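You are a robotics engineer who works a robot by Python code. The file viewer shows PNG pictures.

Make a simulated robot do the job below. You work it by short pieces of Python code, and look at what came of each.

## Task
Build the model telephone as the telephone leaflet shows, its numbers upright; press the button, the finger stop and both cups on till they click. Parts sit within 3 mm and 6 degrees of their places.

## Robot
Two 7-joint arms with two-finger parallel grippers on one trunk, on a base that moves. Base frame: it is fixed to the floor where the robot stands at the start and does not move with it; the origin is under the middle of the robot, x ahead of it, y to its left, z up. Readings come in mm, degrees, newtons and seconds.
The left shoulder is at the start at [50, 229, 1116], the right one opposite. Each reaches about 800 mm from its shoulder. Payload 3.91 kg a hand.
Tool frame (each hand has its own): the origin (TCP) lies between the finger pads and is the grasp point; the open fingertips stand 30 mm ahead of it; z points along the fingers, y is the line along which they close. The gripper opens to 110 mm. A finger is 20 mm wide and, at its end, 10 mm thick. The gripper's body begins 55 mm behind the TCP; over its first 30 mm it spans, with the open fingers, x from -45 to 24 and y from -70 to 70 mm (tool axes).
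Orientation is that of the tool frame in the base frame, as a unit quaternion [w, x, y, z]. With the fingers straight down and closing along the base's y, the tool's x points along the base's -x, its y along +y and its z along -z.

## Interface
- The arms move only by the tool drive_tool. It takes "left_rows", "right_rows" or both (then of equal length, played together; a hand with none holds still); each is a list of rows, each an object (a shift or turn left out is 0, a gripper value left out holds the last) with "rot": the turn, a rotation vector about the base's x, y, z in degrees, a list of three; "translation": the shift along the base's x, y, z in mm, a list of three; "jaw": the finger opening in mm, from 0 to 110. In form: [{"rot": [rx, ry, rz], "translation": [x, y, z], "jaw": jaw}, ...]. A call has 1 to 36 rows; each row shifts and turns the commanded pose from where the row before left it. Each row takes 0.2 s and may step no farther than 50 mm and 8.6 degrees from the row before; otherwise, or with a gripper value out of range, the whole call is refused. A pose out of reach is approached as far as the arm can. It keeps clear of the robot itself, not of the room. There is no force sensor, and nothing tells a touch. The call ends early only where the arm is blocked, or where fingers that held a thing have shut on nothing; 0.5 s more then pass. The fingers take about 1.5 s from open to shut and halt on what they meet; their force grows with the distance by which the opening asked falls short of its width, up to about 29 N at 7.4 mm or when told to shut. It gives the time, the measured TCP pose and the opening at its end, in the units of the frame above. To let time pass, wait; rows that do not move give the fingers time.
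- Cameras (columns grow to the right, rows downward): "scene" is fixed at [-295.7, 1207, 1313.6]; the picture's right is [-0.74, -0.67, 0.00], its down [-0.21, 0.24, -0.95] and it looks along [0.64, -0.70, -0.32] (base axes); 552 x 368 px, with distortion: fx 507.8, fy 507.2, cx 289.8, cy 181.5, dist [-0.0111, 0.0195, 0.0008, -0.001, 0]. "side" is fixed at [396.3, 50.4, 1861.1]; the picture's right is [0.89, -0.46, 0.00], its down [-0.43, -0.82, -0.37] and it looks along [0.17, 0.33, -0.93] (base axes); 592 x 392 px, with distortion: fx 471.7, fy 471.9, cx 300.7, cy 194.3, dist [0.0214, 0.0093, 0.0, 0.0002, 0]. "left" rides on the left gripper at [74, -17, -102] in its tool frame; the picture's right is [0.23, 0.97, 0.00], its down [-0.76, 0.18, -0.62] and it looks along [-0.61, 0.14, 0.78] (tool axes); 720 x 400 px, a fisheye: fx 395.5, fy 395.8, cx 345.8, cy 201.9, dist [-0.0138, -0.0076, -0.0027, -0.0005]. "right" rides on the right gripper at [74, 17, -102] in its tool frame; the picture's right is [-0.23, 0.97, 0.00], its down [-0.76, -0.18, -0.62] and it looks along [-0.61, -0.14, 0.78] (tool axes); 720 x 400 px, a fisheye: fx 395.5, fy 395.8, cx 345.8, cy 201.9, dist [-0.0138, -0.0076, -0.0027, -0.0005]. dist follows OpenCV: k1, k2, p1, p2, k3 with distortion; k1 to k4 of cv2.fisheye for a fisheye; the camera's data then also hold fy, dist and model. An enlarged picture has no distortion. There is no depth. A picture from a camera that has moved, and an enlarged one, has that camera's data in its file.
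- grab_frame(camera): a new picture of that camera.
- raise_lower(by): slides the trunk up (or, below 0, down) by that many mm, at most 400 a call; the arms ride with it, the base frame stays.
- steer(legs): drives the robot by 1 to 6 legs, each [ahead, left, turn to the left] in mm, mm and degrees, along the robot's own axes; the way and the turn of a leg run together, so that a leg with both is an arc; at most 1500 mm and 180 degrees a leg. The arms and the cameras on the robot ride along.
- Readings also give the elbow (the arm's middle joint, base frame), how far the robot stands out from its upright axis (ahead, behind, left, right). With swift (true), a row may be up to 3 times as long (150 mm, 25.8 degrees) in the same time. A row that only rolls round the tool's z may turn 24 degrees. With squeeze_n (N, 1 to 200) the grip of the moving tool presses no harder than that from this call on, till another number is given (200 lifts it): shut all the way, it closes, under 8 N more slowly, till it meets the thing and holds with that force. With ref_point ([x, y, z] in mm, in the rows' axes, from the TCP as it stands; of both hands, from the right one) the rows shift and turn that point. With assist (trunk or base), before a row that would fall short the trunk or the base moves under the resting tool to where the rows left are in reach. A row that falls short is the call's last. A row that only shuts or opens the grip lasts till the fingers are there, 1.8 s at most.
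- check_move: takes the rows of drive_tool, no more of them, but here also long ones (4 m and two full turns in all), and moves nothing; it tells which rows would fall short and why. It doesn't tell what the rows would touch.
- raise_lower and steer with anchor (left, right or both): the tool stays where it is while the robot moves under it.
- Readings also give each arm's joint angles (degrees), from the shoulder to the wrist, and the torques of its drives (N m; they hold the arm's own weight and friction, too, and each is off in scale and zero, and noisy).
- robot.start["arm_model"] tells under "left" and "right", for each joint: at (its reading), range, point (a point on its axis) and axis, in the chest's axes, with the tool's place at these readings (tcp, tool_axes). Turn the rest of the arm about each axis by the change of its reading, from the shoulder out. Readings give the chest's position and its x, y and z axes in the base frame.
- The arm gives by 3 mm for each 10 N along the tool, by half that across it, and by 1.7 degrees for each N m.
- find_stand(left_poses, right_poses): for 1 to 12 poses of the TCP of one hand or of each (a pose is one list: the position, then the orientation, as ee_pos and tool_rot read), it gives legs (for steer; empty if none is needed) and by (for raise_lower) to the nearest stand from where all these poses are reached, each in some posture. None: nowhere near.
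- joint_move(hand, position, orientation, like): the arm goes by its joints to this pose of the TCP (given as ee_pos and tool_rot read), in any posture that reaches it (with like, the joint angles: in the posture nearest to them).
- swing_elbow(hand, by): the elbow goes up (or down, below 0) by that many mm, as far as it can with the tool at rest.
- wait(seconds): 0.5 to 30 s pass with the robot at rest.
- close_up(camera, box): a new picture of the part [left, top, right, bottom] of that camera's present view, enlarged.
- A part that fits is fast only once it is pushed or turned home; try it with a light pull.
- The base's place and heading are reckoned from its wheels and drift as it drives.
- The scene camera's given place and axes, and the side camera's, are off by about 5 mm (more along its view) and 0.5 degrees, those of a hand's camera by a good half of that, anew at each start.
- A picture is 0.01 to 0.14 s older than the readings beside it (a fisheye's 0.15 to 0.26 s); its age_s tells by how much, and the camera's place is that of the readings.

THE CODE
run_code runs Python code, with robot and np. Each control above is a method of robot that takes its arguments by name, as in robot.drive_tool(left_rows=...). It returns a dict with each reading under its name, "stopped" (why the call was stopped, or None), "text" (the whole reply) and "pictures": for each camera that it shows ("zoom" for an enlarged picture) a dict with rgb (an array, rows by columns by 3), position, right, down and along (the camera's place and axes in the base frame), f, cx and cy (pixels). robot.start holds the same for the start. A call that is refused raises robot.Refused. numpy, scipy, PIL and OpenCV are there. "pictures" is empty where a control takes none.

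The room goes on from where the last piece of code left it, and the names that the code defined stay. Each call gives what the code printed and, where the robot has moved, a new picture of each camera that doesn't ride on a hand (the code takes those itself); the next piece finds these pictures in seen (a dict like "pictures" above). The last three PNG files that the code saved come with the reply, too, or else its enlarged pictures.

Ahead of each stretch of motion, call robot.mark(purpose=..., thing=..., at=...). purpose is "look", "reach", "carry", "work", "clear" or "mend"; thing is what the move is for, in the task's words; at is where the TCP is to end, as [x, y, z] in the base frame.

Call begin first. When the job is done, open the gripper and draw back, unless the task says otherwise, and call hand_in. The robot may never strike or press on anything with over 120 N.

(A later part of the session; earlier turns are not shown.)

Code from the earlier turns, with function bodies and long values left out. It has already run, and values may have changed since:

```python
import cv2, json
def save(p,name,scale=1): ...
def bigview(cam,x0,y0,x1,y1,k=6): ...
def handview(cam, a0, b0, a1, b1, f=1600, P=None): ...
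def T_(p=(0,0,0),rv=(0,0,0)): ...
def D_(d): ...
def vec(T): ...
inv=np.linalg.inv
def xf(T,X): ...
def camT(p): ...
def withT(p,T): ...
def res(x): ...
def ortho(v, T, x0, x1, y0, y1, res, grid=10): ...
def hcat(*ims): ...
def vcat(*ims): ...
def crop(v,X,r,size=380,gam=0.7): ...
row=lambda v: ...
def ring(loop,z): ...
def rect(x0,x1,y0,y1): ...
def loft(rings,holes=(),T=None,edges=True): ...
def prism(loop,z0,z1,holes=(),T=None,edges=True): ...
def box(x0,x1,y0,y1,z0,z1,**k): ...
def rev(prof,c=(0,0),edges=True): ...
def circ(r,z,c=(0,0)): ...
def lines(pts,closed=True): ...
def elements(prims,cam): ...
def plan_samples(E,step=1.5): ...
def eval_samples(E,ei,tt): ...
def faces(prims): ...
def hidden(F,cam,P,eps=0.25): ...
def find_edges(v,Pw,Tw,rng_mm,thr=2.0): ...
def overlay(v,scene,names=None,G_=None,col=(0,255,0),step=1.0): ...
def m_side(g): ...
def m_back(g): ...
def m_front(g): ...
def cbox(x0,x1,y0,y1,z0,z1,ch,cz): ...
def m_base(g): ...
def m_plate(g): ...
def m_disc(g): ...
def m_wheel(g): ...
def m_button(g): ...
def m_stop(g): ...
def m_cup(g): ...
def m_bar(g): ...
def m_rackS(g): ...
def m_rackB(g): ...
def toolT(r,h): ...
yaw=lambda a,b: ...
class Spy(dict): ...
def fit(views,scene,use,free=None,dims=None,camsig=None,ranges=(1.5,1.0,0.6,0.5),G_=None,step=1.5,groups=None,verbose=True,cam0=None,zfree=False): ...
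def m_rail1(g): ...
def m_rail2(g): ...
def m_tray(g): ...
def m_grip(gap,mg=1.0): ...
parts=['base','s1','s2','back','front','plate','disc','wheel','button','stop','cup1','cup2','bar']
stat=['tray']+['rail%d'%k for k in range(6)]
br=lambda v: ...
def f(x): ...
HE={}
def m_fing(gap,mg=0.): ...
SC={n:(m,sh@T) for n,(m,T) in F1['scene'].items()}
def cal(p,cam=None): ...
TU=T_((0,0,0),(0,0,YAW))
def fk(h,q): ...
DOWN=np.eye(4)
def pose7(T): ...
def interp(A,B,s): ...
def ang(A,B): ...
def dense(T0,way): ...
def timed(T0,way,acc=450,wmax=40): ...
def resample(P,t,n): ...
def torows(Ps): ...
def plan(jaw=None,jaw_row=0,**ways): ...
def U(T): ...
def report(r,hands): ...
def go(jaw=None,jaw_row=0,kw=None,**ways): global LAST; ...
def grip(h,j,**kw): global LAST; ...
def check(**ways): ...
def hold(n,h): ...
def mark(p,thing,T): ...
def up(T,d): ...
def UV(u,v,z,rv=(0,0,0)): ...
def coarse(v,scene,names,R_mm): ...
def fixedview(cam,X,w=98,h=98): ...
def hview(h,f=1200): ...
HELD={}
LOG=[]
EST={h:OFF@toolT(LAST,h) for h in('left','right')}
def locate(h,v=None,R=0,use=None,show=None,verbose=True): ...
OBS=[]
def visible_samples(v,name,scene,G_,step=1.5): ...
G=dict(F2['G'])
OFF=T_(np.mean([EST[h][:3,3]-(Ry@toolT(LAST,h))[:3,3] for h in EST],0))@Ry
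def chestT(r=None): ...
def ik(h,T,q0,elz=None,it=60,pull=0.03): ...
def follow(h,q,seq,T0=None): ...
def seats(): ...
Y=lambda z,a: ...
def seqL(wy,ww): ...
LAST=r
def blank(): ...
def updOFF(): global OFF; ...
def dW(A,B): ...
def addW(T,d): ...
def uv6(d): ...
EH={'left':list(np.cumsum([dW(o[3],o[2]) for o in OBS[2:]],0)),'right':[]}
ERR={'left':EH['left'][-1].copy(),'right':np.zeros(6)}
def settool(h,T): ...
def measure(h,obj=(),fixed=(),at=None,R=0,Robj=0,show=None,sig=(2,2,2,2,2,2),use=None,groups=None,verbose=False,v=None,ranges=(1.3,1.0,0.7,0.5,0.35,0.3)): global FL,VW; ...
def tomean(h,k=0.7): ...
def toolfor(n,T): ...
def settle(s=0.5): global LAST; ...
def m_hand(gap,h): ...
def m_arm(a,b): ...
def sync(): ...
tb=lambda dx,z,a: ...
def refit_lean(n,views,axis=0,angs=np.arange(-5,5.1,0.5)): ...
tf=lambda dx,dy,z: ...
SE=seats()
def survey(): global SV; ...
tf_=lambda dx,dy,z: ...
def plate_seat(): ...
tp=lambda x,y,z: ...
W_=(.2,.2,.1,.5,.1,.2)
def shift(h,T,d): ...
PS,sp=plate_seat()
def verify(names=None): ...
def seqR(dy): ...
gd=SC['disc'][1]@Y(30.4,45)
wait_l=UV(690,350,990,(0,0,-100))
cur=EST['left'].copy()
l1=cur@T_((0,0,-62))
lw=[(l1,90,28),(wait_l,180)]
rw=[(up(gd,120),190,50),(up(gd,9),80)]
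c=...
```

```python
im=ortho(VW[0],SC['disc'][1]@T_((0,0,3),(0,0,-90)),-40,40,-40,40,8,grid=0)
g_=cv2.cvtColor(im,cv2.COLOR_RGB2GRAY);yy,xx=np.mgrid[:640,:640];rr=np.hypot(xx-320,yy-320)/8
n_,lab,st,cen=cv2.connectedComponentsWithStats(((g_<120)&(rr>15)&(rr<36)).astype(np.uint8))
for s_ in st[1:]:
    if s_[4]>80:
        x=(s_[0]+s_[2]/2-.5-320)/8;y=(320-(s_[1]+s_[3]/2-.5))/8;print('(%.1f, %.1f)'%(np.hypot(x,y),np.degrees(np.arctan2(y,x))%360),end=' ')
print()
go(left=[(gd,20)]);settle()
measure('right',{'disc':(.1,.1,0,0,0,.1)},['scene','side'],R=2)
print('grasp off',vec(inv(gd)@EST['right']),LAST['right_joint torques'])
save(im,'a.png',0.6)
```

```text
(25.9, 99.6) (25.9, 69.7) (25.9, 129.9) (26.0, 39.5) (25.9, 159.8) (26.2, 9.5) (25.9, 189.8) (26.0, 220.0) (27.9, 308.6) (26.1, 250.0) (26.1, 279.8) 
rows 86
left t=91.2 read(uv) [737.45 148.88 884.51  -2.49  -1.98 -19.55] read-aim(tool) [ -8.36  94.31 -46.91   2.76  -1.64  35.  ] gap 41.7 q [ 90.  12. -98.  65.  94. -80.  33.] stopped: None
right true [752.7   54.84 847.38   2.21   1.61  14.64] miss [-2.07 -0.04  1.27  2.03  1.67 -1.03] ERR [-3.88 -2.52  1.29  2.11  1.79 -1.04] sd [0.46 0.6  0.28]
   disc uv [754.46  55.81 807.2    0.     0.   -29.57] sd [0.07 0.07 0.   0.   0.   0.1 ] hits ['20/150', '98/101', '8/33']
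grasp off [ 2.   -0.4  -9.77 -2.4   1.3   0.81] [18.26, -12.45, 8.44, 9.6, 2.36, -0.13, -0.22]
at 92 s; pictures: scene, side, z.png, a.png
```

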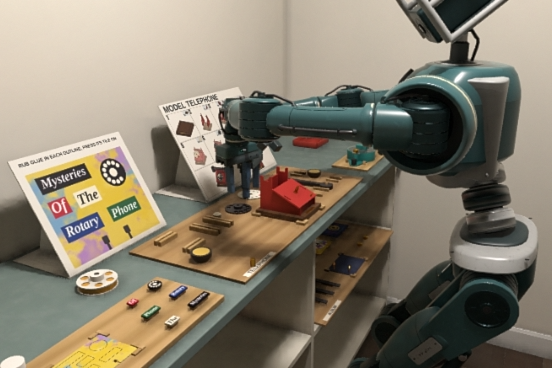

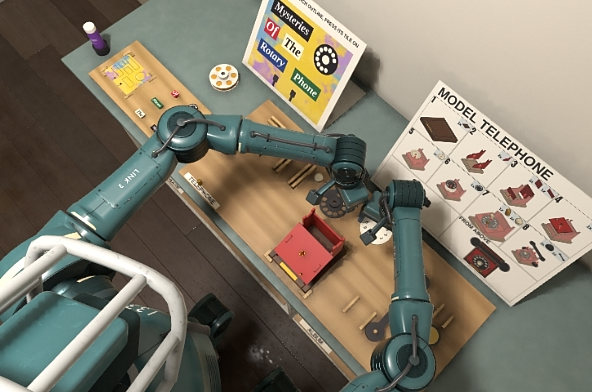

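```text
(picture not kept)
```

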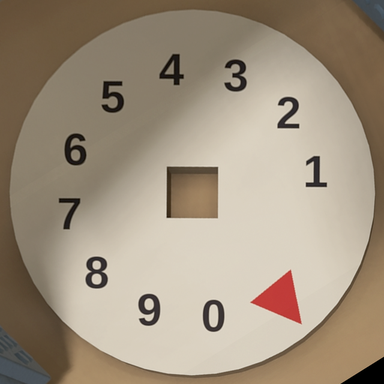

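```python
for r in LOG[-4:]:
    print({k:(np.round(v,1).tolist() if not isinstance(v,(str,type(None))) else v) for k,v in r.items() if k not in('text','chest axes','stands out','robot x, y, heading','left_elbow','right_elbow','left_tool_rot','right_tool_rot')})
    print(U(OFF@toolT(r,'left')),U(OFF@toolT(r,'right')))
def wrench(h,r,r0):
    T,p,a=fk(h,r[h+'_joint angles']);J=np.r_[np.cross(a,T[:3,3]-p).T/1000,a.T]
    return -np.linalg.lstsq(J.T,np.array(r[h+'_joint torques'])-np.array(r0[h+'_joint torques']),rcond=None)[0]
for r in LOG[-3:]+[LAST]:print(wrench('right',r,LOG[-4]))
blank()
```

```text
{'stopped': None, 'clock': 77.3, 'left_ee_pos': [564.0, 527.3, 990.0], 'left_finger_gap': 41.7, 'left_joint angles': [100.8, 44.3, -94.2, 87.4, 97.9, -93.6, -57.6], 'left_joint torques': [13.8, -2.1, 6.1, -0.2, -0.0, 0.2, 0.0], 'right_ee_pos': [709.8, 262.2, 846.8], 'right_finger_gap': 94.0, 'right_joint angles': [80.4, 8.9, -87.7, 54.6, -98.1, 85.3, -149.4], 'right_joint torques': [16.0, -0.0, 5.5, 2.4, 0.0, 0.1, 0.1], "left joints allow a turn about the tool's z of": [110.0, -230.0], "right joints allow a turn about the tool's z of": [320.0, -20.0], 'trunk travel left (down, up)': [-336.0, 167.0], 'chest position': [139.6, 151.4, 1114.4]}
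[ 690.42  352.42  989.01   -0.28   -0.09 -100.24] [757.52  57.41 845.81   0.03   0.23  15.8 ]
{'stopped': None, 'clock': 85.4, 'left_ee_pos': [624.5, 417.2, 927.1], 'left_finger_gap': 41.7, 'left_joint angles': [94.2, 24.6, -96.7, 76.7, 94.9, -86.2, -0.4], 'left_joint torques': [16.4, -0.3, 6.1, 0.0, 0.0, 0.1, 0.1], 'right_ee_pos': [709.8, 262.1, 846.9], 'right_finger_gap': 94.0, 'right_joint angles': [80.3, 8.9, -87.7, 54.7, -98.1, 85.2, -149.3], 'right_joint torques': [15.4, -0.1, 5.4, 2.2, 0.1, 0.2, 0.0], "left joints allow a turn about the tool's z of": [170.0, -170.0], 'trunk travel left (down, up)': [-336.0, 167.0], 'chest position': [139.6, 151.3, 1114.9]}
[718.24 229.91 926.11   0.02   0.12 -51.74] [757.49  57.31 845.91   0.02   0.11  15.8 ]
{'stopped': None, 'clock': 90.9, 'left_ee_pos': [665.3, 344.6, 885.4], 'left_finger_gap': 41.7, 'left_joint angles': [89.8, 11.6, -97.6, 64.6, 93.5, -79.8, 32.6], 'left_joint torques': [14.2, -6.3, 5.8, 0.4, -0.2, 2.5, 0.8], 'left hand out of reach, approached as far as the arm can': 'row 26 (row 26: the arm would meet the other arm; short by 4.0 mm and 1.0 degrees)', 'right_ee_pos': [716.0, 250.9, 842.4], 'right_finger_gap': 94.0, 'right_joint angles': [79.7, 9.8, -86.5, 52.7, -96.5, 85.2, -151.2], 'right_joint torques': [18.0, -12.5, 8.7, 9.8, 2.5, -0.2, -0.2], "left joints allow a turn about the tool's z of": [120.0, 0.0], 'trunk travel left (down, up)': [-336.0, 167.0], 'chest position': [140.6, 151.2, 1113.1]}
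[737.45 148.88 884.41  -2.49  -1.98 -19.55] [760.36  44.84 841.41   2.06   1.45  14.49]
{'stopped': None, 'clock': 91.2, 'left_ee_pos': [665.3, 344.6, 885.5], 'left_finger_gap': 41.7, 'left_joint angles': [89.8, 11.6, -97.6, 64.6, 93.5, -79.8, 32.6], 'left_joint torques': [14.1, -6.3, 5.6, 0.4, -0.2, 2.6, 0.8], 'left hand out of reach, approached as far as the arm can': 'row 1 (row 1: the arm would meet the other arm; short by 4.0 mm and 1.0 degrees)', 'right_ee_pos': [715.8, 251.0, 842.6], 'right_finger_gap': 94.0, 'right_joint angles': [79.6, 9.8, -86.4, 52.7, -96.5, 85.2, -151.3], 'right_joint torques': [18.0, -11.9, 8.7, 10.1, 2.5, -0.2, -0.2], "left joints allow a turn about the tool's z of": [120.0, 0.0], 'trunk travel left (down, up)': [-336.0, 167.0], 'chest position': [140.6, 151.2, 1113.1]}
[737.45 148.88 884.51  -2.49  -1.98 -19.55] [760.2   44.99 841.61   2.17   1.43  14.49]
[-1.45 -0.56  0.88  0.05 -0.41 -0.05]
[ 13.32 -17.54  -8.83   1.26   1.06  -0.29]
[ 16.92 -15.49  -9.11   0.83   1.8   -0.27]
[ 11.54 -18.09  -8.75   1.57   0.8   -0.3 ]
at 92 s; pictures: z.png
```

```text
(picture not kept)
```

```python
_go=go
def go(jaw=None,jaw_row=0,kw=None,far=None,**ways):
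    # guard: slow moves must be short, and no plan may run over one call
    rows,Ps=plan(jaw,jaw_row,**ways)
    for h,w in ways.items():
        d=max(np.linalg.norm(T[:3,3]-EST[h][:3,3]) for T in Ps[h])
        assert len(rows[h])<=36,('too long',h,len(rows[h]))
        assert max(x[1] for x in w)>=45 or d<(far or 45),('slow and far',h,d)
    return _go(jaw,jaw_row,kw,**ways)
# undo the measurement made under load
OBS.pop();EH['right'].pop();ERR['right']=EH['right'][-1].copy();EST['right']=[o for o in OBS if o[0]=='right'][-1][2].copy()
EST['left']=interp(wait_l,gd,0.715);sync()
mark('mend','left hand off the right hand',wait_l)
go(left=[(wait_l,130)]);settle()
print(LAST['right_joint torques'],LAST['left_joint torques'],U(OFF@toolT(LAST,'right')))
measure('right',{'disc':(.5,.5,0,0,0,.5)},['scene','side'],R=4,show='a.png',verbose=True)
print('grasp off',vec(inv(gd)@EST['right']))
```

```text
rows 12
left t=94.6 read(uv) [ 692.73  356.13  990.81   -0.37    0.18 -101.21] read-aim(tool) [ 6.51  1.63 -0.81  0.33 -0.14  1.21] gap 41.7 q [100.  44. -93.  87.  97. -95. -59.] stopped: None
[15.73, -0.13, 5.37, 2.19, 0.04, 0.2, 0.0] [14.15, -1.94, 5.72, -0.08, -0.1, 0.13, 0.07] [756.68  57.02 845.81   0.13   0.1   15.69]
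 v0 right disc:168/172/0.02 wheel:292/296/0.05 tray:12/12/0.02
 v1 scene base:64/82/0.03 s1:135/162/0.05 s2:98/106/0.03 back:58/62/0.03 plate:185/212/0.06 disc:111/113/0.04 wheel:373/428/0.08 button:65/80/0.07 bar:12/14/0.05 tray:18/28/0.09 rail2:17/34/0.12 rail3:7/15/0.10
 v2 side base:50/72/0.11 s2:133/137/0.03 back:22/41/0.29 plate:17/31/0.16 disc:47/47/0.06 wheel:301/342/0.06 tray:3/3/0.18
right true [754.74  54.81 846.05  -0.03   0.1   15.61] miss [-0.03 -0.07 -0.06  0.02 -0.13 -0.06] ERR [-1.84 -2.55 -0.04  0.1  -0.01 -0.07] sd [0.19 0.23 0.09]
   disc uv [754.47  55.8  807.2    0.     0.   -29.56] sd [0.05 0.05 0.   0.   0.   0.14] hits ['168/172', '111/113', '47/47']
grasp off [ 0.04 -0.97 -8.45  0.01  0.1  -0.16]
at 95 s; pictures: scene, side, a.png
```

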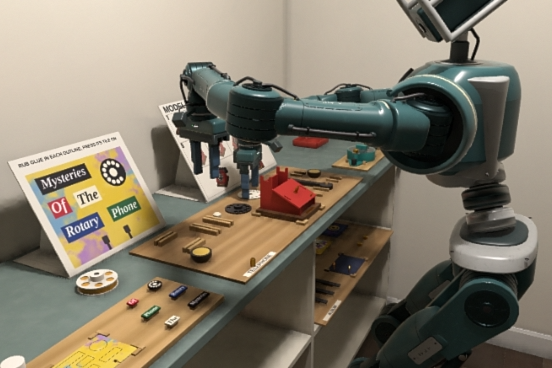

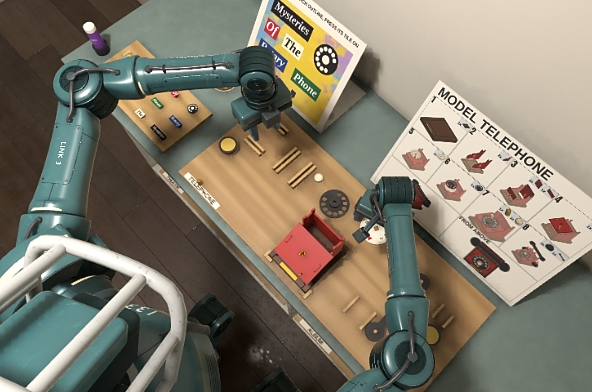

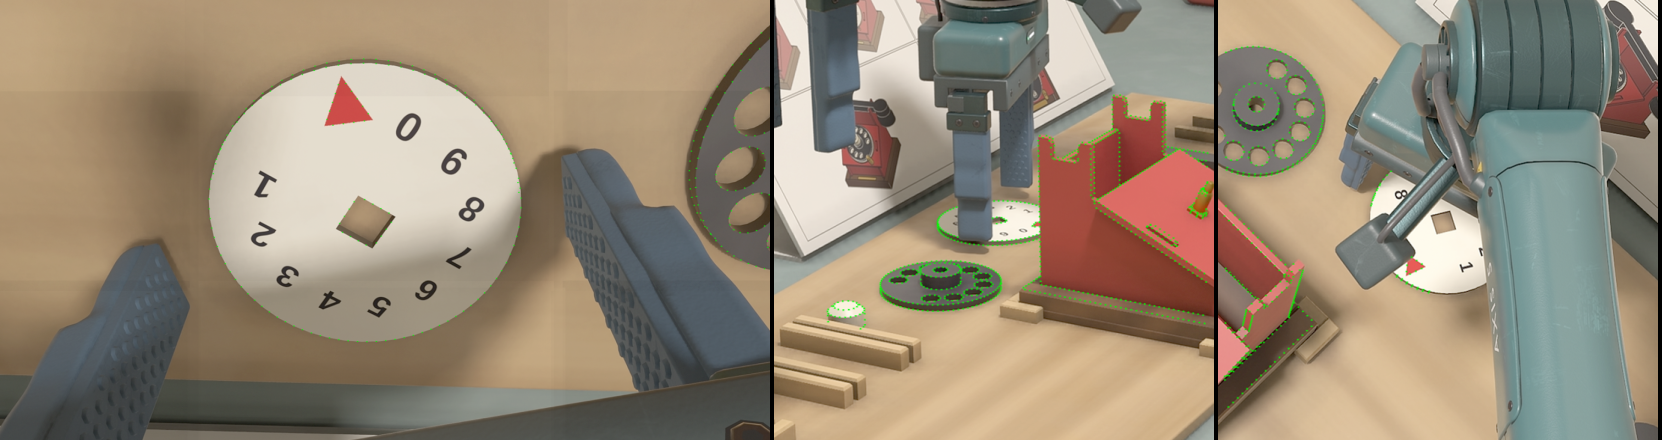

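```python
e_keep=np.mean(EH['left'][-10:],0)
Tr=OFF@toolT(LAST,'left');EST['left']=T_(TU[:3,:3]@[-1,-2,0.7])@Tr;sync()
measure('left',R=5,verbose=True);ERR['left']=e_keep.copy();EH['left'][-1]=e_keep.copy()
mark('reach','number disc',gd)
go(right=[(gd,20)]);settle()
measure('right',{'disc':(.1,.1,0,0,0,.1)},['scene','side'],R=2)
print('grasp off',vec(inv(gd)@EST['right']),LAST['right_joint torques'])
```

```text
v0 left base:59/68/0.08 s1:10/20/0.15 wheel:340/379/0.05 tray:24/37/0.06
left true [ 691.57  354.13  991.15   -0.34    0.02 -101.27] miss [-0.08  0.3  -0.47 -0.09 -0.11 -0.14] ERR [-2.57 -3.81  0.89  0.11  0.18  0.11] sd [0.51 0.41 0.14]
rows 3
right t=96.3 read(uv) [756.52  58.63 837.91   0.13   0.1   15.69] read-aim(tool) [-2.69  2.24 -0.31 -0.14  0.08 -0.24] gap 94.0 q [  80.    9.  -88.   54.  -99.   84. -149.] stopped: None
right true [754.25  56.22 838.07  -0.03   0.09  15.62] miss [-0.27  0.46  0.47 -0.04  0.09  0.17] ERR [-2.11 -2.09  0.43  0.06  0.07  0.1 ] sd [0.17 0.21 0.08]
   disc uv [754.46  55.79 807.2    0.     0.   -29.56] sd [0.05 0.05 0.   0.   0.   0.08] hits ['167/172', '98/102', '43/45']
grasp off [ 0.14  0.52 -0.47  0.02  0.1  -0.17] [15.38, 0.16, 5.26, 2.42, -0.01, 0.19, 0.05]
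at 97 s; pictures: scene, side, z.png
```

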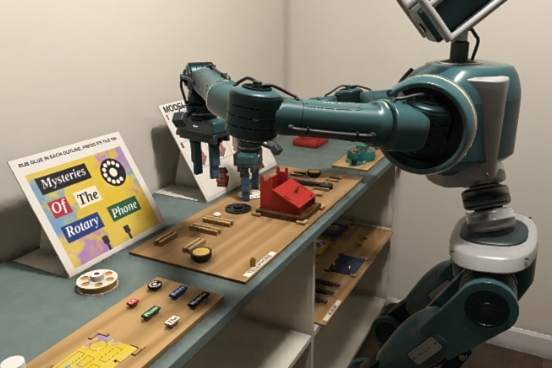

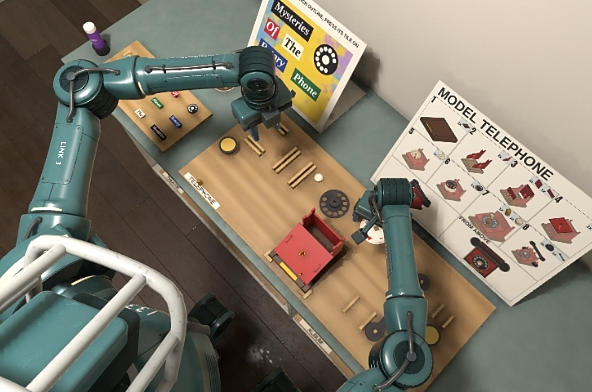

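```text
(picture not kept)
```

```python
go(jaw={'right':0},kw=dict(squeeze_n=16),right=[(up(EST['right'],-0.5),10)]);settle()
print(LAST['right_finger_gap'])
hold('disc','right')
measure('right',{'disc':(1,1,.5,1,1,1)},['scene','side'],R=1,show='a.png')
P_=SC['plate'][1];td=lambda x,y,z:toolfor('disc',SC['plate'][1]@T_((x,y,4+z)))
cur=EST['right'].copy()
w2=interp(cur,td(0,0,70),0.55);w2[:3,3]=xf(TU,[625,95,985])
way=[(up(cur,12),40),(up(cur,150),110,40),(w2,130,40),(td(0,0,65),110,20),(td(0,0,27),45)]
_,Ps=plan(right=way)
aa=np.radians(np.arange(0,360,10));rim=np.c_[38*np.cos(aa),38*np.sin(aa),0*aa]
for T in Ps['right'][::2]:
    q=xf(inv(TU)@T@HELD['disc'][1],rim);print(np.round(q.mean(0)-[0,0,G['Z']]),np.round(q[:,2].min()-G['Z']),end='; ')
c=check(right=way)
```

```text
rows 1
right t=98.2 read(uv) [756.01  57.22 837.21   0.23  -0.03  15.69] read-aim(tool) [-1.97  0.49  0.36 -0.24 -0.16 -0.07] gap 74.8 q [  80.    9.  -88.   54.  -99.   84. -149.] stopped: None
74.8
right true [754.23  55.48 837.66  -0.01   0.11  15.62] miss [-0.01 -0.74  0.08  0.02  0.02 -0.01] ERR [-2.12 -2.83  0.52  0.08  0.09  0.09] sd [0.2  0.24 0.1 ]
   disc uv [754.38  55.41 807.22  -0.07  -0.06 -29.57] sd [0.07 0.06 0.06 0.11 0.1  0.15] hits ['170/172', '100/101', '43/48']
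     in hand [  0.19  -0.11 -30.44  -0.04  -0.16 -45.19]
[754.  55.   0.] -0.0; [754.  55.  16.] 16.0; [754.  55.  58.] 57.0; [754.  55. 100.] 100.0; [744.  59. 142.] 141.0; [700.  72. 149.] 145.0; [655.  87. 148.] 140.0; [613. 101. 140.] 129.0; [577. 113. 126.] 112.0; [559. 122. 105.] 89.0; [566. 122.  88.] 72.0; every row is in reach
at 99 s; pictures: scene, side, a.png
```

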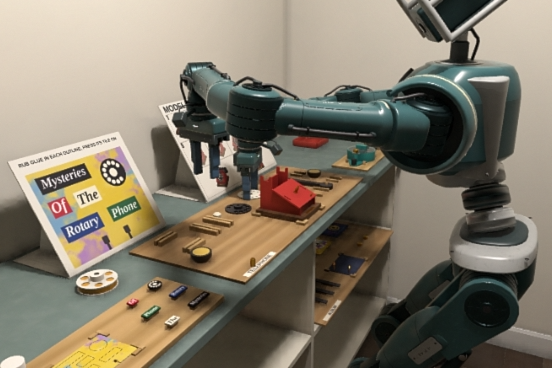

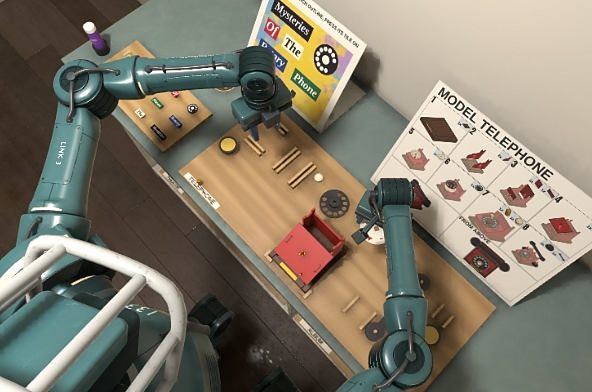

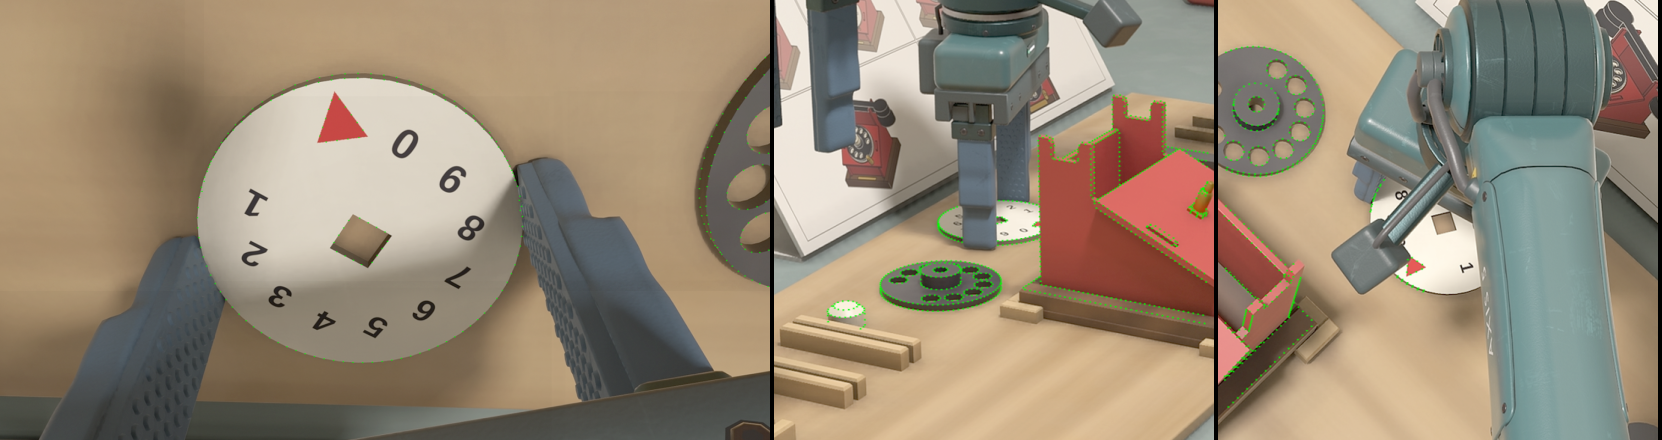

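```python
mark('carry','number disc',td(0,0,0))
go(right=way);settle()
PW=(.3,.3,.2,.2,.2,.3)
measure('right',{'disc':(1,1,1,2,2,1),'plate':PW},['scene','side'],at=xf(SC['plate'][1],[0,0,10]),R=4,show='a.png',verbose=True)
print('to seat',vec(inv(SC['plate'][1]@T_((0,0,4)))@SC['disc'][1]))
```

```text
rows 21
right t=103.3 read(uv) [556.47 123.57 916.51  -9.46 -23.9   43.91] read-aim(tool) [-1.71  0.82  0.68 -0.31 -0.5   0.17] gap 74.8 q [  90.   13.  -96.  118. -116.   92. -118.] stopped: None
 v0 right base:81/81/0.07 s1:95/95/0.02 s2:88/89/0.03 back:73/75/0.08 front:11/11/0.03 plate:167/177/0.03 disc:170/172/0.03 button:69/73/0.04 cup1:28/41/0.18 tray:14/15/0.03
 v1 scene base:215/252/0.08 s1:167/191/0.06 s2:105/119/0.04 back:59/62/0.04 front:11/11/0.08 plate:223/292/0.09 disc:118/125/0.04 wheel:45/48/0.09 cup2:75/99/0.11 bar:129/150/0.06 tray:10/48/0.55 rail0:33/37/0.19 rail1:51/65/0.24 rail2:10/16/0.21 rail3:20/21/0.09 rail4:33/54/0.16 rail5:29/54/0.08
 v2 side base:86/145/0.14 s1:113/114/0.03 s2:157/161/0.04 back:89/118/0.08 plate:137/156/0.08 disc:30/47/0.08 wheel:205/222/0.04
right true [554.95 122.04 916.24  -9.56 -23.83  43.83] miss [-0.64  0.25 -0.63  0.49 -0.11 -0.02] ERR [-2.77 -2.58 -0.11  0.57 -0.02  0.07] sd [0.07 0.08 0.04]
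   disc uv [567.97 122.17 888.8    0.26 -25.21  -0.65] sd [0.04 0.04 0.06 0.1  0.11 0.16] hits ['170/172', '118/125', '30/47']
     in hand [  0.16  -0.1  -30.37  -0.13  -0.14 -45.2 ]
   plate uv [581.76 121.6  861.22  -0.14 -25.03  -0.48] sd [0.03 0.03 0.06 0.06 0.08 0.04] hits ['167/177', '223/292', '137/156']
to seat [-0.83  0.44 26.83  0.35 -0.17 -0.25]
at 104 s; pictures: scene, side, a.png
```

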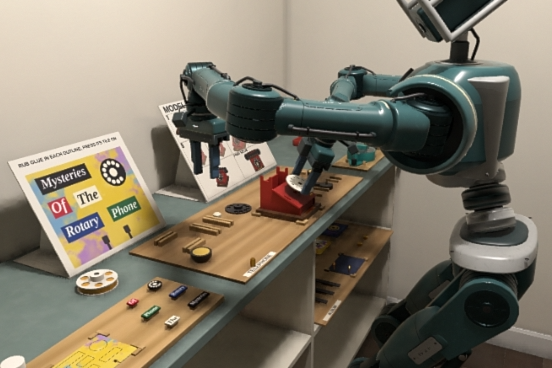

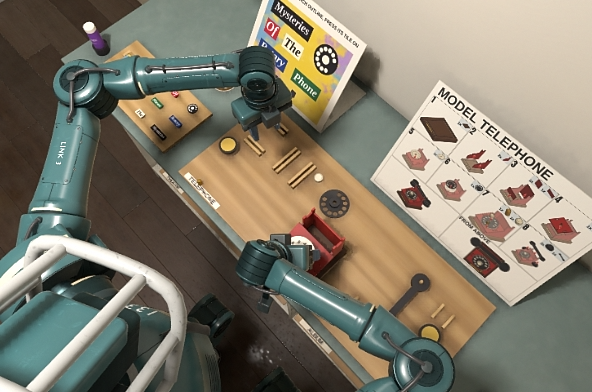

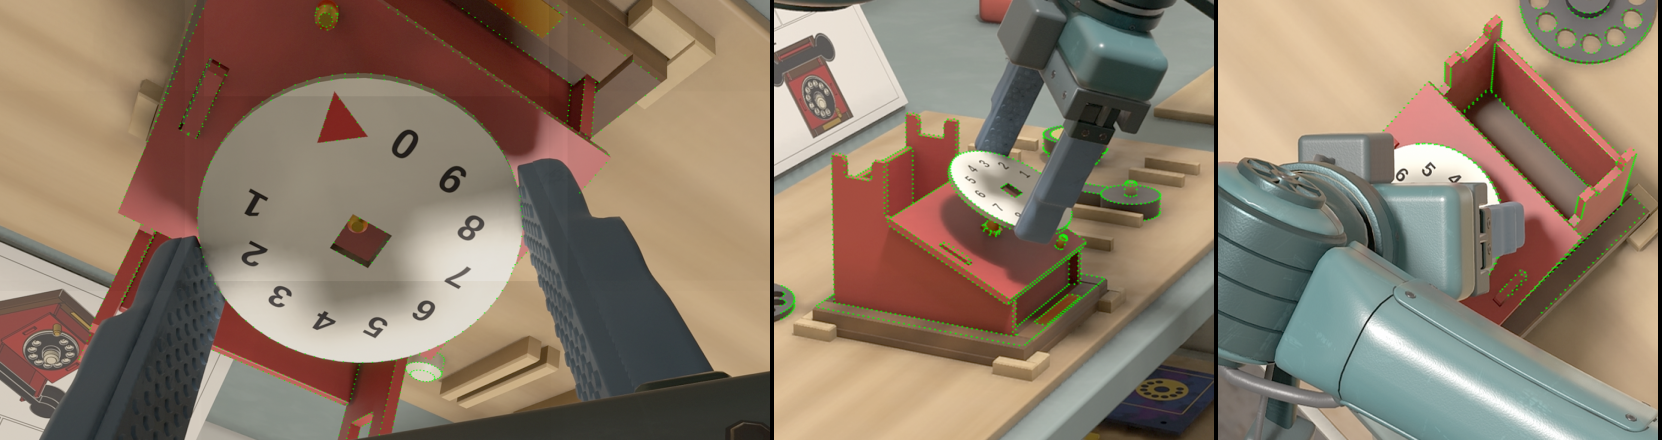

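```python
go(right=[(td(0,0,22.5),15,1.5),(td(0,0,4.2),22)]);settle()
measure('right',{'disc':(.3,.3,.3,.5,.5,.3),'plate':PW},['scene','side'],at=xf(SC['plate'][1],[0,0,10]),R=2)
print('to seat',vec(inv(SC['plate'][1]@T_((0,0,4)))@SC['disc'][1]))
```

```text
rows 6
right t=105.4 read(uv) [567.68 123.48 897.01  -9.88 -23.49  44.18] read-aim(tool) [-3.02 -0.46  0.17 -0.03 -0.   -0.17] gap 74.8 q [  89.   13.  -98.  116. -119.   90. -120.] stopped: None
right true [565.18 121.49 896.54 -10.1  -23.37  43.97] miss [-0.18 -0.19  0.41 -0.24  0.04 -0.1 ] ERR [-2.95 -2.77  0.3   0.33  0.03 -0.03] sd [0.09 0.08 0.04]
   disc uv [578.07 121.3  869.05  -0.43 -25.    -0.43] sd [0.04 0.04 0.06 0.1  0.11 0.15] hits ['163/165', '110/120', '30/48']
     in hand [  0.14  -0.08 -30.36  -0.14  -0.14 -45.11]
   plate uv [581.76 121.59 861.18  -0.1  -25.07  -0.48] sd [0.03 0.03 0.05 0.05 0.07 0.04] hits ['281/293', '262/316', '123/142']
to seat [-0.01 -0.32  4.69 -0.31  0.07  0.11]
at 106 s; pictures: scene, side, z.png
```

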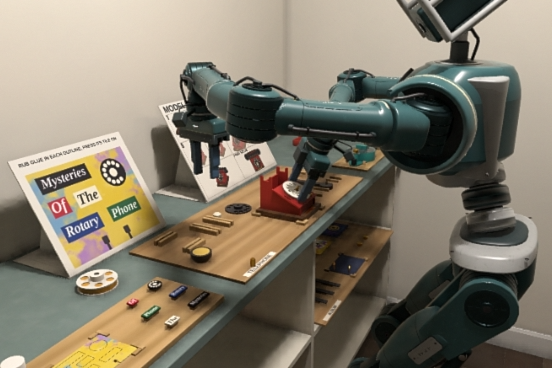

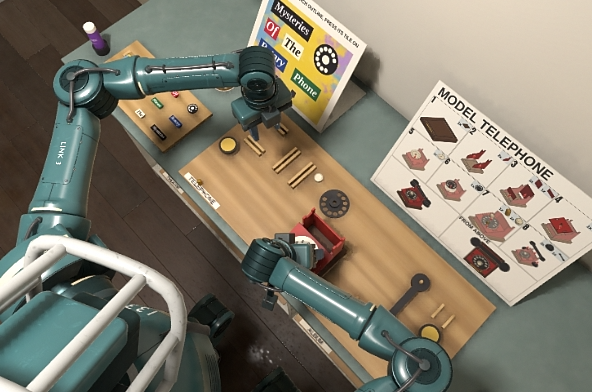

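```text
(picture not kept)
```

```python
go(right=[(shift('right',SC['plate'][1],(0,0.22,-4.6)),10)]);settle()
measure('right',{'disc':(.3,.3,.6,.5,.5,.3),'plate':PW},['scene','side'],at=xf(SC['plate'][1],[0,0,10]),R=2)
d=vec(inv(SC['plate'][1]@T_((0,0,4)))@SC['disc'][1]);print('to seat',d)
if d[2]<0.8:
    mark('clear','number disc',EST['right']@T_((0,0,-60)))
    HELD.pop('disc');grip('right',86)
    measure('right',{'disc':(.5,.5,.6,.5,.5,1),'plate':PW},['scene','side'],at=xf(SC['plate'][1],[0,0,10]),R=1,show='a.png')
    print('to seat',vec(inv(SC['plate'][1]@T_((0,0,4)))@SC['disc'][1]))
    verify()
```

```text
rows 3
right t=106.7 read(uv) [569.34 123.84 891.41  -9.99 -23.46  44.28] read-aim(tool) [-2.66  0.4   1.79 -0.11 -0.17 -0.28] gap 74.8 q [  88.   13.  -98.  116. -119.   89. -120.] stopped: None
right true [567.61 121.44 892.37  -9.91 -23.35  44.03] miss [ 0.48 -0.26 -0.    0.15  0.08  0.09] ERR [-2.46 -3.02  0.3   0.47  0.11  0.06] sd [0.13 0.11 0.04]
   disc uv [580.43 121.34 864.91  -0.13 -25.06  -0.37] sd [0.04 0.04 0.06 0.1  0.11 0.15] hits ['161/165', '112/121', '39/48']
     in hand [  0.14  -0.07 -30.3   -0.07  -0.33 -45.14]
   plate uv [581.91 121.72 861.15  -0.08 -25.13  -0.29] sd [0.03 0.03 0.05 0.05 0.06 0.04] hits ['308/323', '271/324', '118/144']
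to seat [ 0.26 -0.39  0.04 -0.06  0.07 -0.07]
right t=107.8 read(uv) [569.61 123.34 891.51 -10.   -23.48  44.08] read-aim(tool) [-2.38  0.33  1.61  0.11 -0.1  -0.07] gap 85.7 q [  88.   13.  -98.  116. -119.   89. -120.] stopped: None
right true [567.34 121.67 891.69  -9.97 -23.32  43.95] miss [-0.27  0.24 -0.68 -0.04  0.01 -0.1 ] ERR [-2.74 -2.79 -0.38  0.43  0.12 -0.03] sd [0.13 0.11 0.04]
   disc uv [580.08 121.23 864.54  -0.03 -24.98  -0.08] sd [0.04 0.04 0.06 0.1  0.12 0.17] hits ['160/165', '103/110', '34/45']
   plate uv [582.14 121.61 861.13  -0.02 -25.11  -0.06] sd [0.03 0.03 0.05 0.05 0.06 0.04] hits ['299/317', '246/300', '115/142']
to seat [-0.41 -0.39 -0.04 -0.01  0.13 -0.02]
 v0 scene base:217/252/0.09 s1:163/190/0.12 s2:38/148/0.72 back:59/62/0.08 front:12/12/0.11 plate:256/304/0.09 disc:104/112/0.10 wheel:373/428/0.07 button:66/80/0.06 stop:46/63/0.06 cup1:210/261/0.07 bar:153/176/0.04
 v1 side base:92/144/0.14 s1:72/114/0.22 s2:68/152/0.31 back:105/118/0.11 plate:111/140/0.18 disc:35/44/0.10 wheel:410/461/0.04 button:99/104/0.03 stop:56/69/0.10 cup1:208/222/0.03 cup2:119/139/0.03 bar:229/259/0.07
at 108 s; pictures: scene, side, z.png, a.png
```

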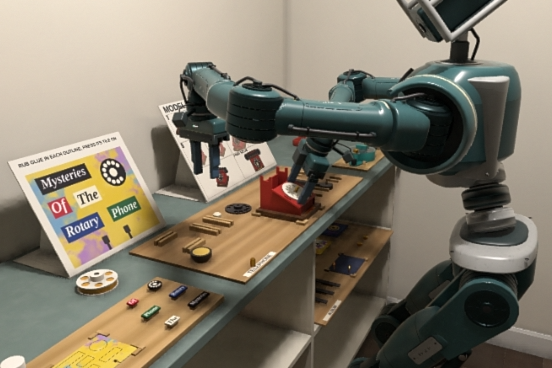

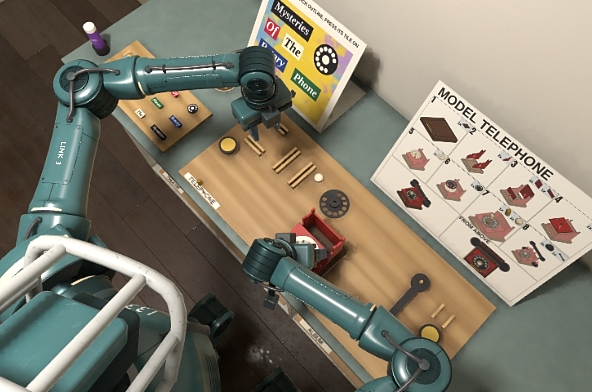

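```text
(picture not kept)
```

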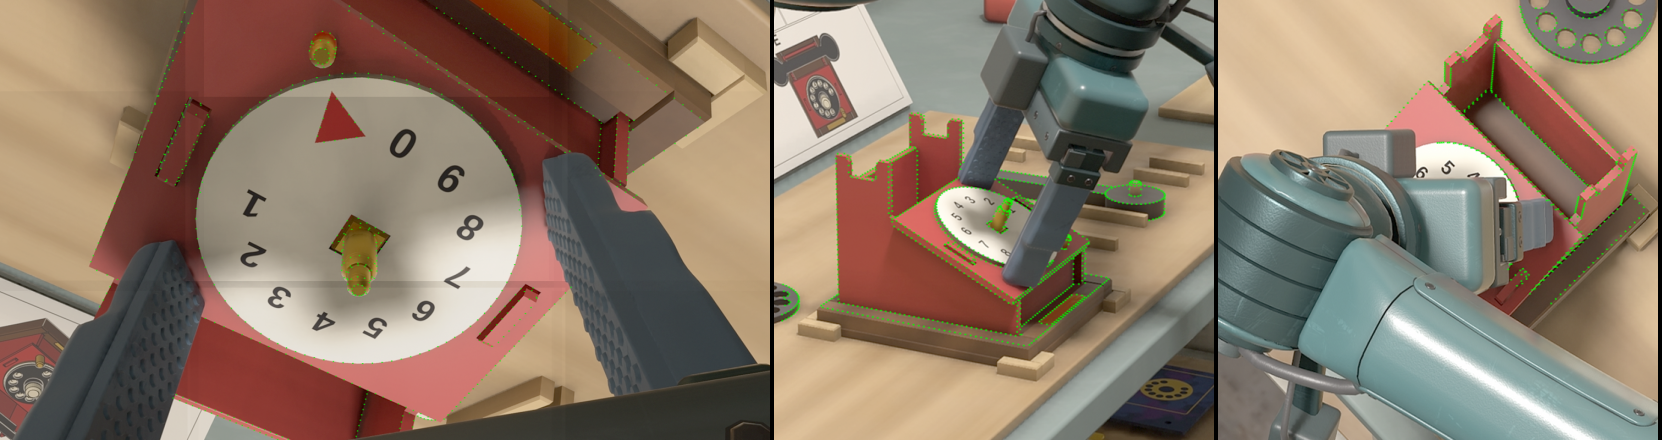

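```python
from scipy.spatial import cKDTree
def pts_of(n,step=2.0):
    m,T=SC[n];pr=[dict(p,edges=True) for p in m(G)];E=elements(pr,np.array([500.,300,800]));ei,tt=plan_samples(E,step);return eval_samples(E,ei,tt)[0]
def hand_boxes(h,gap):
    c=xf(HE[h],[0,0,-16]);B=[('rail',(-24,24,-max(56,gap/2+16),max(56,gap/2+16),-112,-55)),('motor',(-46,-20,-28,28,-112,-55)),('wrist',(-46,46,-46,46,-240,-112)),('cam',(c[0]-24,c[0]+24,c[1]-20,c[1]+20,c[2]-24,c[2]+24))]
    for s in(-1,1):B+=[('tip',(-10,10,*sorted((s*gap/2,s*(gap/2+10.5))),4,30)),('finger',(-12,12,*sorted((s*gap/2,s*(gap/2+16))),-55,4))]
    return B
def boxd(P,b):
    b=np.array(b,float).reshape(3,2);return np.linalg.norm(np.maximum(np.maximum(b[:,0]-P,P-b[:,1]),0),axis=1).min()
ss=np.linspace(0,1,30)
boards=xf(TU,np.array([(833+s*145,v,803+s*260) for s in ss for v in np.r_[np.linspace(-267,153,43),np.linspace(328,632,31)]]))
def clearance(jaw=None,**ways):
    rows,Ps=plan(**ways);obs={n:xf(SC[n][1],pts_of(n)) for n in SC if n not in HELD and n not in('left','right','leftarm','rightarm','tray')};obs['boards']=boards
    n=len(next(iter(Ps.values())));out={}
    al={h:[interp(a,b,s) for a,b in zip(Ps[h],Ps[h][1:]) for s in(1/3,2/3,1)] if h in Ps else [EST[h]]*(3*n-3) for h in EST}
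    gap={h:(jaw or {}).get(h,LAST[h+'_finger_gap']) for h in EST}
    for h in Ps:
        o='left' if h=='right' else 'right';res={}
        op=np.vstack([np.array(np.meshgrid(*[np.linspace(b[2*i],b[2*i+1],6) for i in range(3)])).reshape(3,-1).T for _,b in hand_boxes(o,gap[o])])
        held=[(k,xf(T,pts_of(k,3))) for k,(hh,T) in HELD.items() if hh==h];tr={k:cKDTree(p) for k,p in held}
        for i,T in enumerate(al[h]):
            Ti=inv(T)
            for k,P in list(obs.items())+[(o,xf(al[o][i],op))]:
                Q=xf(Ti,P)
                ds=[(boxd(Q,b),nm) for g_ in {gap[h],LAST[h+'_finger_gap'] if i<15 else gap[h]} for nm,b in hand_boxes(h,g_)]+[(tr[kk].query(Q,distance_upper_bound=40)[0].min(),kk) for kk,_ in held]
                d,nm=min(ds)
                if d<res.get(k,(1e9,))[0]:res[k]=(d,nm,(i+1)/3)
        print(h,'rows',n-1,'; '.join('%s %.0f (%s,row %.0f)'%(k,*v) for k,v in sorted(res.items(),key=lambda x:x[1][0]) if v[0]<35 or k==o));out[h]={k:v[0] for k,v in res.items()}
    return out
gw=SC['wheel'][1]@Y(35.4,-30);stb=UV(600,-170,1000)
cur=EST['right'].copy()
rw=[(cur@T_((0,0,-70)),80,28),(stb,190)];lw=[(up(gw,85),150,45),(gw,60)]
cl=clearance(jaw={'right':66},left=lw,right=rw)
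c=check(left=lw+[(up(gw,150),),(UV(620,140,990,(0,0,-60)),),(SC['plate'][1]@T_((0,0,7),(0,0,55))@Y(90,-30),),(SC['plate'][1]@T_((0,0,7),(0,0,55))@Y(35.4,-30),)],right=rw+[(stb,)]*4)
```

```text
left rows 14 wheel 1 (tip,row 14); s1 16 (motor,row 13); back 18 (motor,row 14); right 142 (motor,row 4)
right rows 14 disc 0 (tip,row 0); plate 3 (tip,row 0); s2 7 (tip,row 0); s1 7 (tip,row 0); front 9 (tip,row 0); base 26 (tip,row 0); back 35 (tip,row 0); left 142 (motor,row 4)
every row is in reach
at 108 s; pictures: scene, side
```

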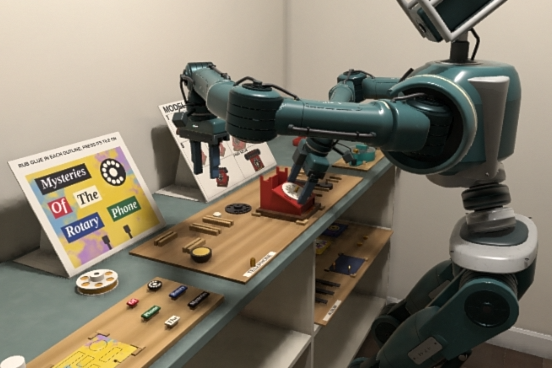

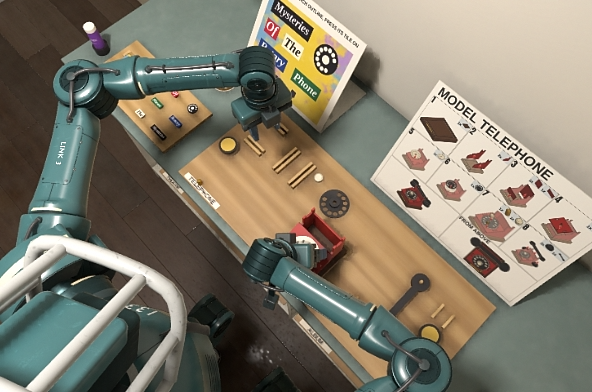

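```python
mark('reach','finger wheel',gw)
lw=[(up(gw,85),150,45),(up(gw,1.5),55)]
go(jaw={'right':66},jaw_row=7,kw=dict(squeeze_n=200),left=lw,right=rw);settle()
ASM={'base':(.5,.5,0,0,0,.3),'s1':(.6,.3,.1,.5,.1,.3),'s2':(.6,.3,.1,.5,.1,.3),'back':(.3,.3,.1,.1,1,.3),'front':(.3,.3,.1,.1,1,.3),'plate':(.6,.6,.2,.3,.3,.5),'disc':(.6,.6,.2,.3,.3,.5)}
measure('left',dict(ASM,wheel=(.2,.2,0,0,0,.2)),['scene','side'],at=xf(SC['plate'][1],[30,0,-20]),R=3,show='a.png')
print('grasp off',vec(inv(gw)@EST['left']))
```

```text
rows 14
left t=111.1 read(uv) [ 728.21  168.17  842.91    0.32    0.11 -146.2 ] read-aim(tool) [ 0.68 -1.    1.19  0.01  0.26 -0.25] gap 41.7 q [ 85.  13. -97.  65.  88. -80. -94.] stopped: None
right t=111.1 read(uv) [ 604.52 -169.31 1000.61    0.07   -0.36    0.33] read-aim(tool) [-4.52  0.69 -0.61 -0.07 -0.36 -0.33] gap 65.6 q [  93.   61.  -79.  110.  -84.  102. -130.] stopped: None
left true [ 726.24  165.33  846.03    0.08    0.23 -146.37] miss [-1.96 -1.63  1.92  0.18 -0.01  0.08] ERR [-4.73 -5.58  2.5   0.24  0.15  0.01] sd [0.49 0.63 0.28]
   base uv [597.84 122.16 807.2    0.     0.     0.04] sd [0.06 0.08 0.   0.   0.   0.05] hits ['209/253', '212/284']
   s1 uv [600.97 166.88 813.23  -0.06   0.02   0.09] sd [0.09 0.15 0.06 0.12 0.05 0.09] hits ['172/191', '162/173']
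   s2 uv [600.94  76.72 813.26  -0.1    0.05  -0.02] sd [0.09 0.11 0.06 0.08 0.06 0.07] hits ['142/162', '179/200']
   back uv [655.21 121.47 813.32   0.06   0.    -0.27] sd [0.22 0.16 0.08 0.09 0.17 0.11] hits ['58/62', '78/118']
   front uv [550.26 121.76 813.43   0.12   0.16   0.03] sd [0.24 0.29 0.1  0.1  0.74 0.27] hits ['11/12']
   plate uv [582.12 121.67 861.26  -0.04 -25.08  -0.01] sd [0.05 0.07 0.05 0.05 0.08 0.05] hits ['316/355', '308/404']
   disc uv [580.03 121.29 864.76  -0.09 -24.96  -0.04] sd [0.06 0.08 0.06 0.09 0.12 0.22] hits ['168/175', '164/179']
   wheel uv [ 728.12  167.02  807.2    -0.     -0.   -116.5 ] sd [0.07 0.08 0.   0.   0.   0.11] hits ['94/382', '166/208', '155/174']
grasp off [-2.53  0.28 -3.42  0.15  0.11 -0.08]
at 112 s; pictures: scene, side, a.png
```

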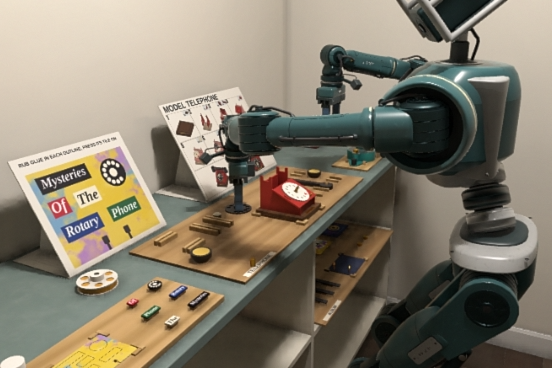

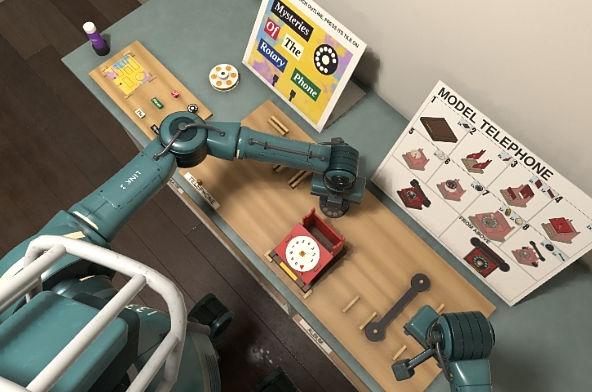

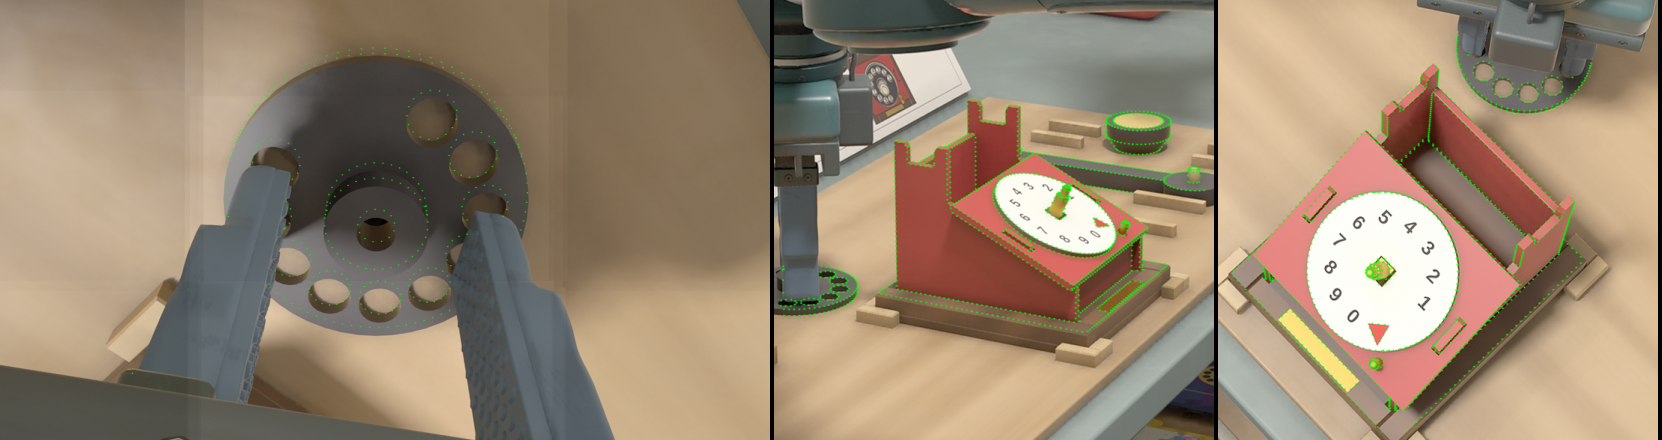

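```python
def measure(h,obj=(),fixed=(),at=None,R=0,Robj=0,show=None,sig=(2,2,2,2,2,2),use=None,groups=None,verbose=False,v=None,ranges=(1.3,1.0,0.7,0.5,0.35,0.3),fing=False):
    global VW,FL
    T0=EST[h].copy();obj={n:sig for n in obj} if not isinstance(obj,dict) else obj;groups=groups or {}
    if v is None:VW=[hview(h)]+[fixedview(c,at if at is not None else SC[list(obj)[0]][1][:3,3]) for c in fixed]
    else:VW=list(v)
    Tr=EST[h].copy();Tr[:3,:3]=(OFF@toolT(LAST,h))[:3,:3];settool(h,Tr)
    VW[0]=withT(VW[0],EST[h]@HE[h]);use=use or parts+stat
    if R:settool(h,T_(-coarse(VW[0],SC,[n for n in use if n not in HELD],R))@EST[h]);VW[0]=withT(VW[0],EST[h]@HE[h])
    sc=dict(SC)
    if Robj:
        for n in list(obj)[:1]:
            fam=[n]+[c for c,p in groups.items() if p==n];d=coarse(VW[0],sc,fam,Robj)
            for c in fam:sc[c]=(sc[c][0],T_(d)@sc[c][1])
    use=[n for n in use if n in obj or n in groups or n not in HELD]
    F=fit(VW,sc,use,obj,camsig=[(3,3,3,.12,.12,.12)]+[(.1,.1,.1,.005,.005,.005)]*(len(VW)-1),ranges=ranges,verbose=verbose,step=1.5,groups=groups);FL=F
    VW=F['views'];settool(h,camT(VW[0])@inv(HE[h]))
    for n in list(obj)+list(groups):
        SC[n]=F['scene'][n]
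        if n in HELD:hold(n,HELD[n][0])
    if v is not None:EH[h].pop();OBS.pop()
    EH[h].append(ERR[h].copy());OBS.append((h,toolT(LAST,h),EST[h].copy(),T0,np.array(LAST[h+'_joint angles'])))
    b0=[b for b in F['blocks'] if b['i']==0 and b['n'] not in HELD]
    print(h,'true',U(EST[h]),'miss',uv6(dW(T0,EST[h]))[:3],'ERR',uv6(ERR[h]),'sd',F['sd']['c',0][:3],'hits %d/%d'%(sum((abs(b['r'])/b['ppm']<0.3).sum() for b in b0),sum(b['N'] for b in b0)))
    for n in obj:
        print('  ',n,'uv',vec(inv(TU)@SC[n][1]),'sd',F['sd']['p',n][:3],'hits',['%d/%d'%((abs(b['r'])/b['ppm']<0.3).sum(),b['N']) for b in F['blocks'] if b['n']==n])
        if n in HELD:print('     in hand',vec(DOWN@HELD[n][1]))
    if show:
        ims=[cv2.resize(overlay(br(VW[0]),SC,parts,step=2)[:800,300:1700],None,fx=.5,fy=.5,interpolation=cv2.INTER_AREA)]+[cv2.resize(overlay(br(w),SC,parts,step=3),(400,400),interpolation=cv2.INTER_AREA) for w in VW[1:]]
        save(hcat(*ims),show)
    else:blank()
measure('left',dict(wheel=(.2,.2,0,0,0,.2)),v=VW,R=5)
print('grasp off',vec(inv(gw)@EST['left']))
save(crop(VW[0],xf(SC['wheel'][1],[0,0,8]),16,400,0.45)['rgb'],'a.png')
```

```text
left true [ 726.8   165.91  843.45    0.27    0.12 -146.22] miss [ 0.55  0.58 -2.58] ERR [-4.18 -5.   -0.07  0.2  -0.01  0.15] sd [0.25 0.26 0.09] hits 364/383
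   wheel uv [ 728.12  167.04  807.2    -0.     -0.   -116.4 ] sd [0.04 0.05 0.  ] hits ['362/377', '165/218', '177/200']
grasp off [-1.75  0.1  -0.84  0.03  0.22 -0.23]
at 112 s; pictures: z.png, a.png
```

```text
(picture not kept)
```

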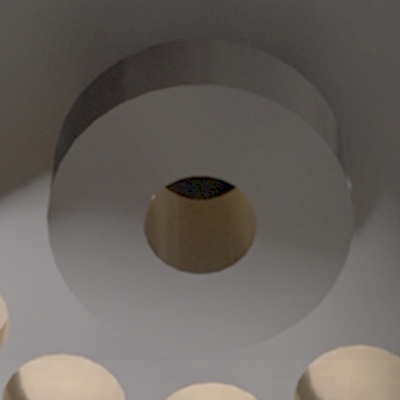

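```python
go(jaw={'left':0},left=[(up(gw,0.3),10)]);settle()
hold('wheel','left')
measure('left',{'wheel':(1,1,.3,.5,.5,1)},['scene','side'],R=0,Robj=0,ranges=(1.5,1.2,1,.7,.5,.3))
WS=lambda:SC['plate'][1]@T_((0,0,7),(0,0,54.9))
tw=lambda x,y,z:toolfor('wheel',SC['plate'][1]@T_((x,y,7+z),(0,0,54.9)))
cur=EST['left'].copy()
way=[(up(cur,35),60,15),(UV(722,165,985,(0,0,-110)),110,35),(TU@T_((620,137,985),(0,-12,0))@T_((0,0,0),(0,0,-40))@DOWN,110,30),(tw(0,0,62),110,18),(tw(0,0,24),45)]
cl=clearance(left=way);c=check(left=way)
```

```text
rows 1
left t=112.4 read(uv) [ 729.8   170.11  842.41   -0.15    0.02 -146.45] read-aim(tool) [ 3.07 -1.73  0.49  0.05 -0.1   0.  ] gap 21.6 q [ 85.  13. -98.  65.  90. -80. -95.] stopped: None
left true [ 728.56  167.47  842.55   -0.17    0.02 -146.53] miss [ 0.36  0.51 -0.35] ERR [-3.83 -4.49 -0.42  0.18  0.11  0.08] sd [0.25 0.28 0.1 ] hits 8/15
   wheel uv [ 728.24  167.38  807.24    0.01    0.15 -113.51] sd [0.04 0.05 0.05] hits ['297/325', '307/347', '204/229']
     in hand [  0.24  -0.06 -35.31  -0.04   0.14  33.02]
left rows 28 plate 14 (wheel,row 28); s1 16 (motor,row 1); back 20 (motor,row 0); disc 24 (wheel,row 28); s2 26 (wheel,row 28); base 28 (wheel,row 1); button 28 (wheel,row 1); front 32 (wheel,row 28); right 187 (rail,row 20)
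every row is in reach
at 113 s; pictures: scene, side, z.png
```

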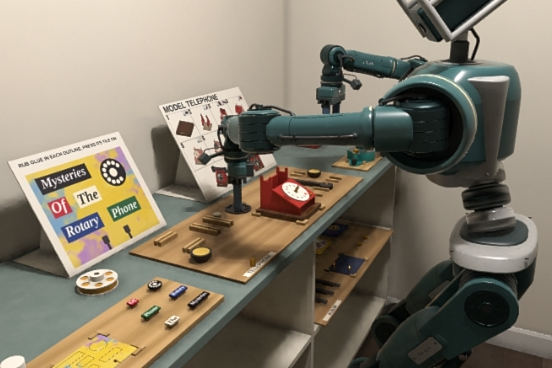

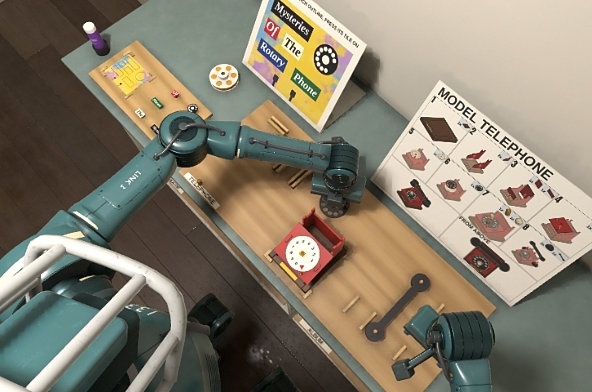

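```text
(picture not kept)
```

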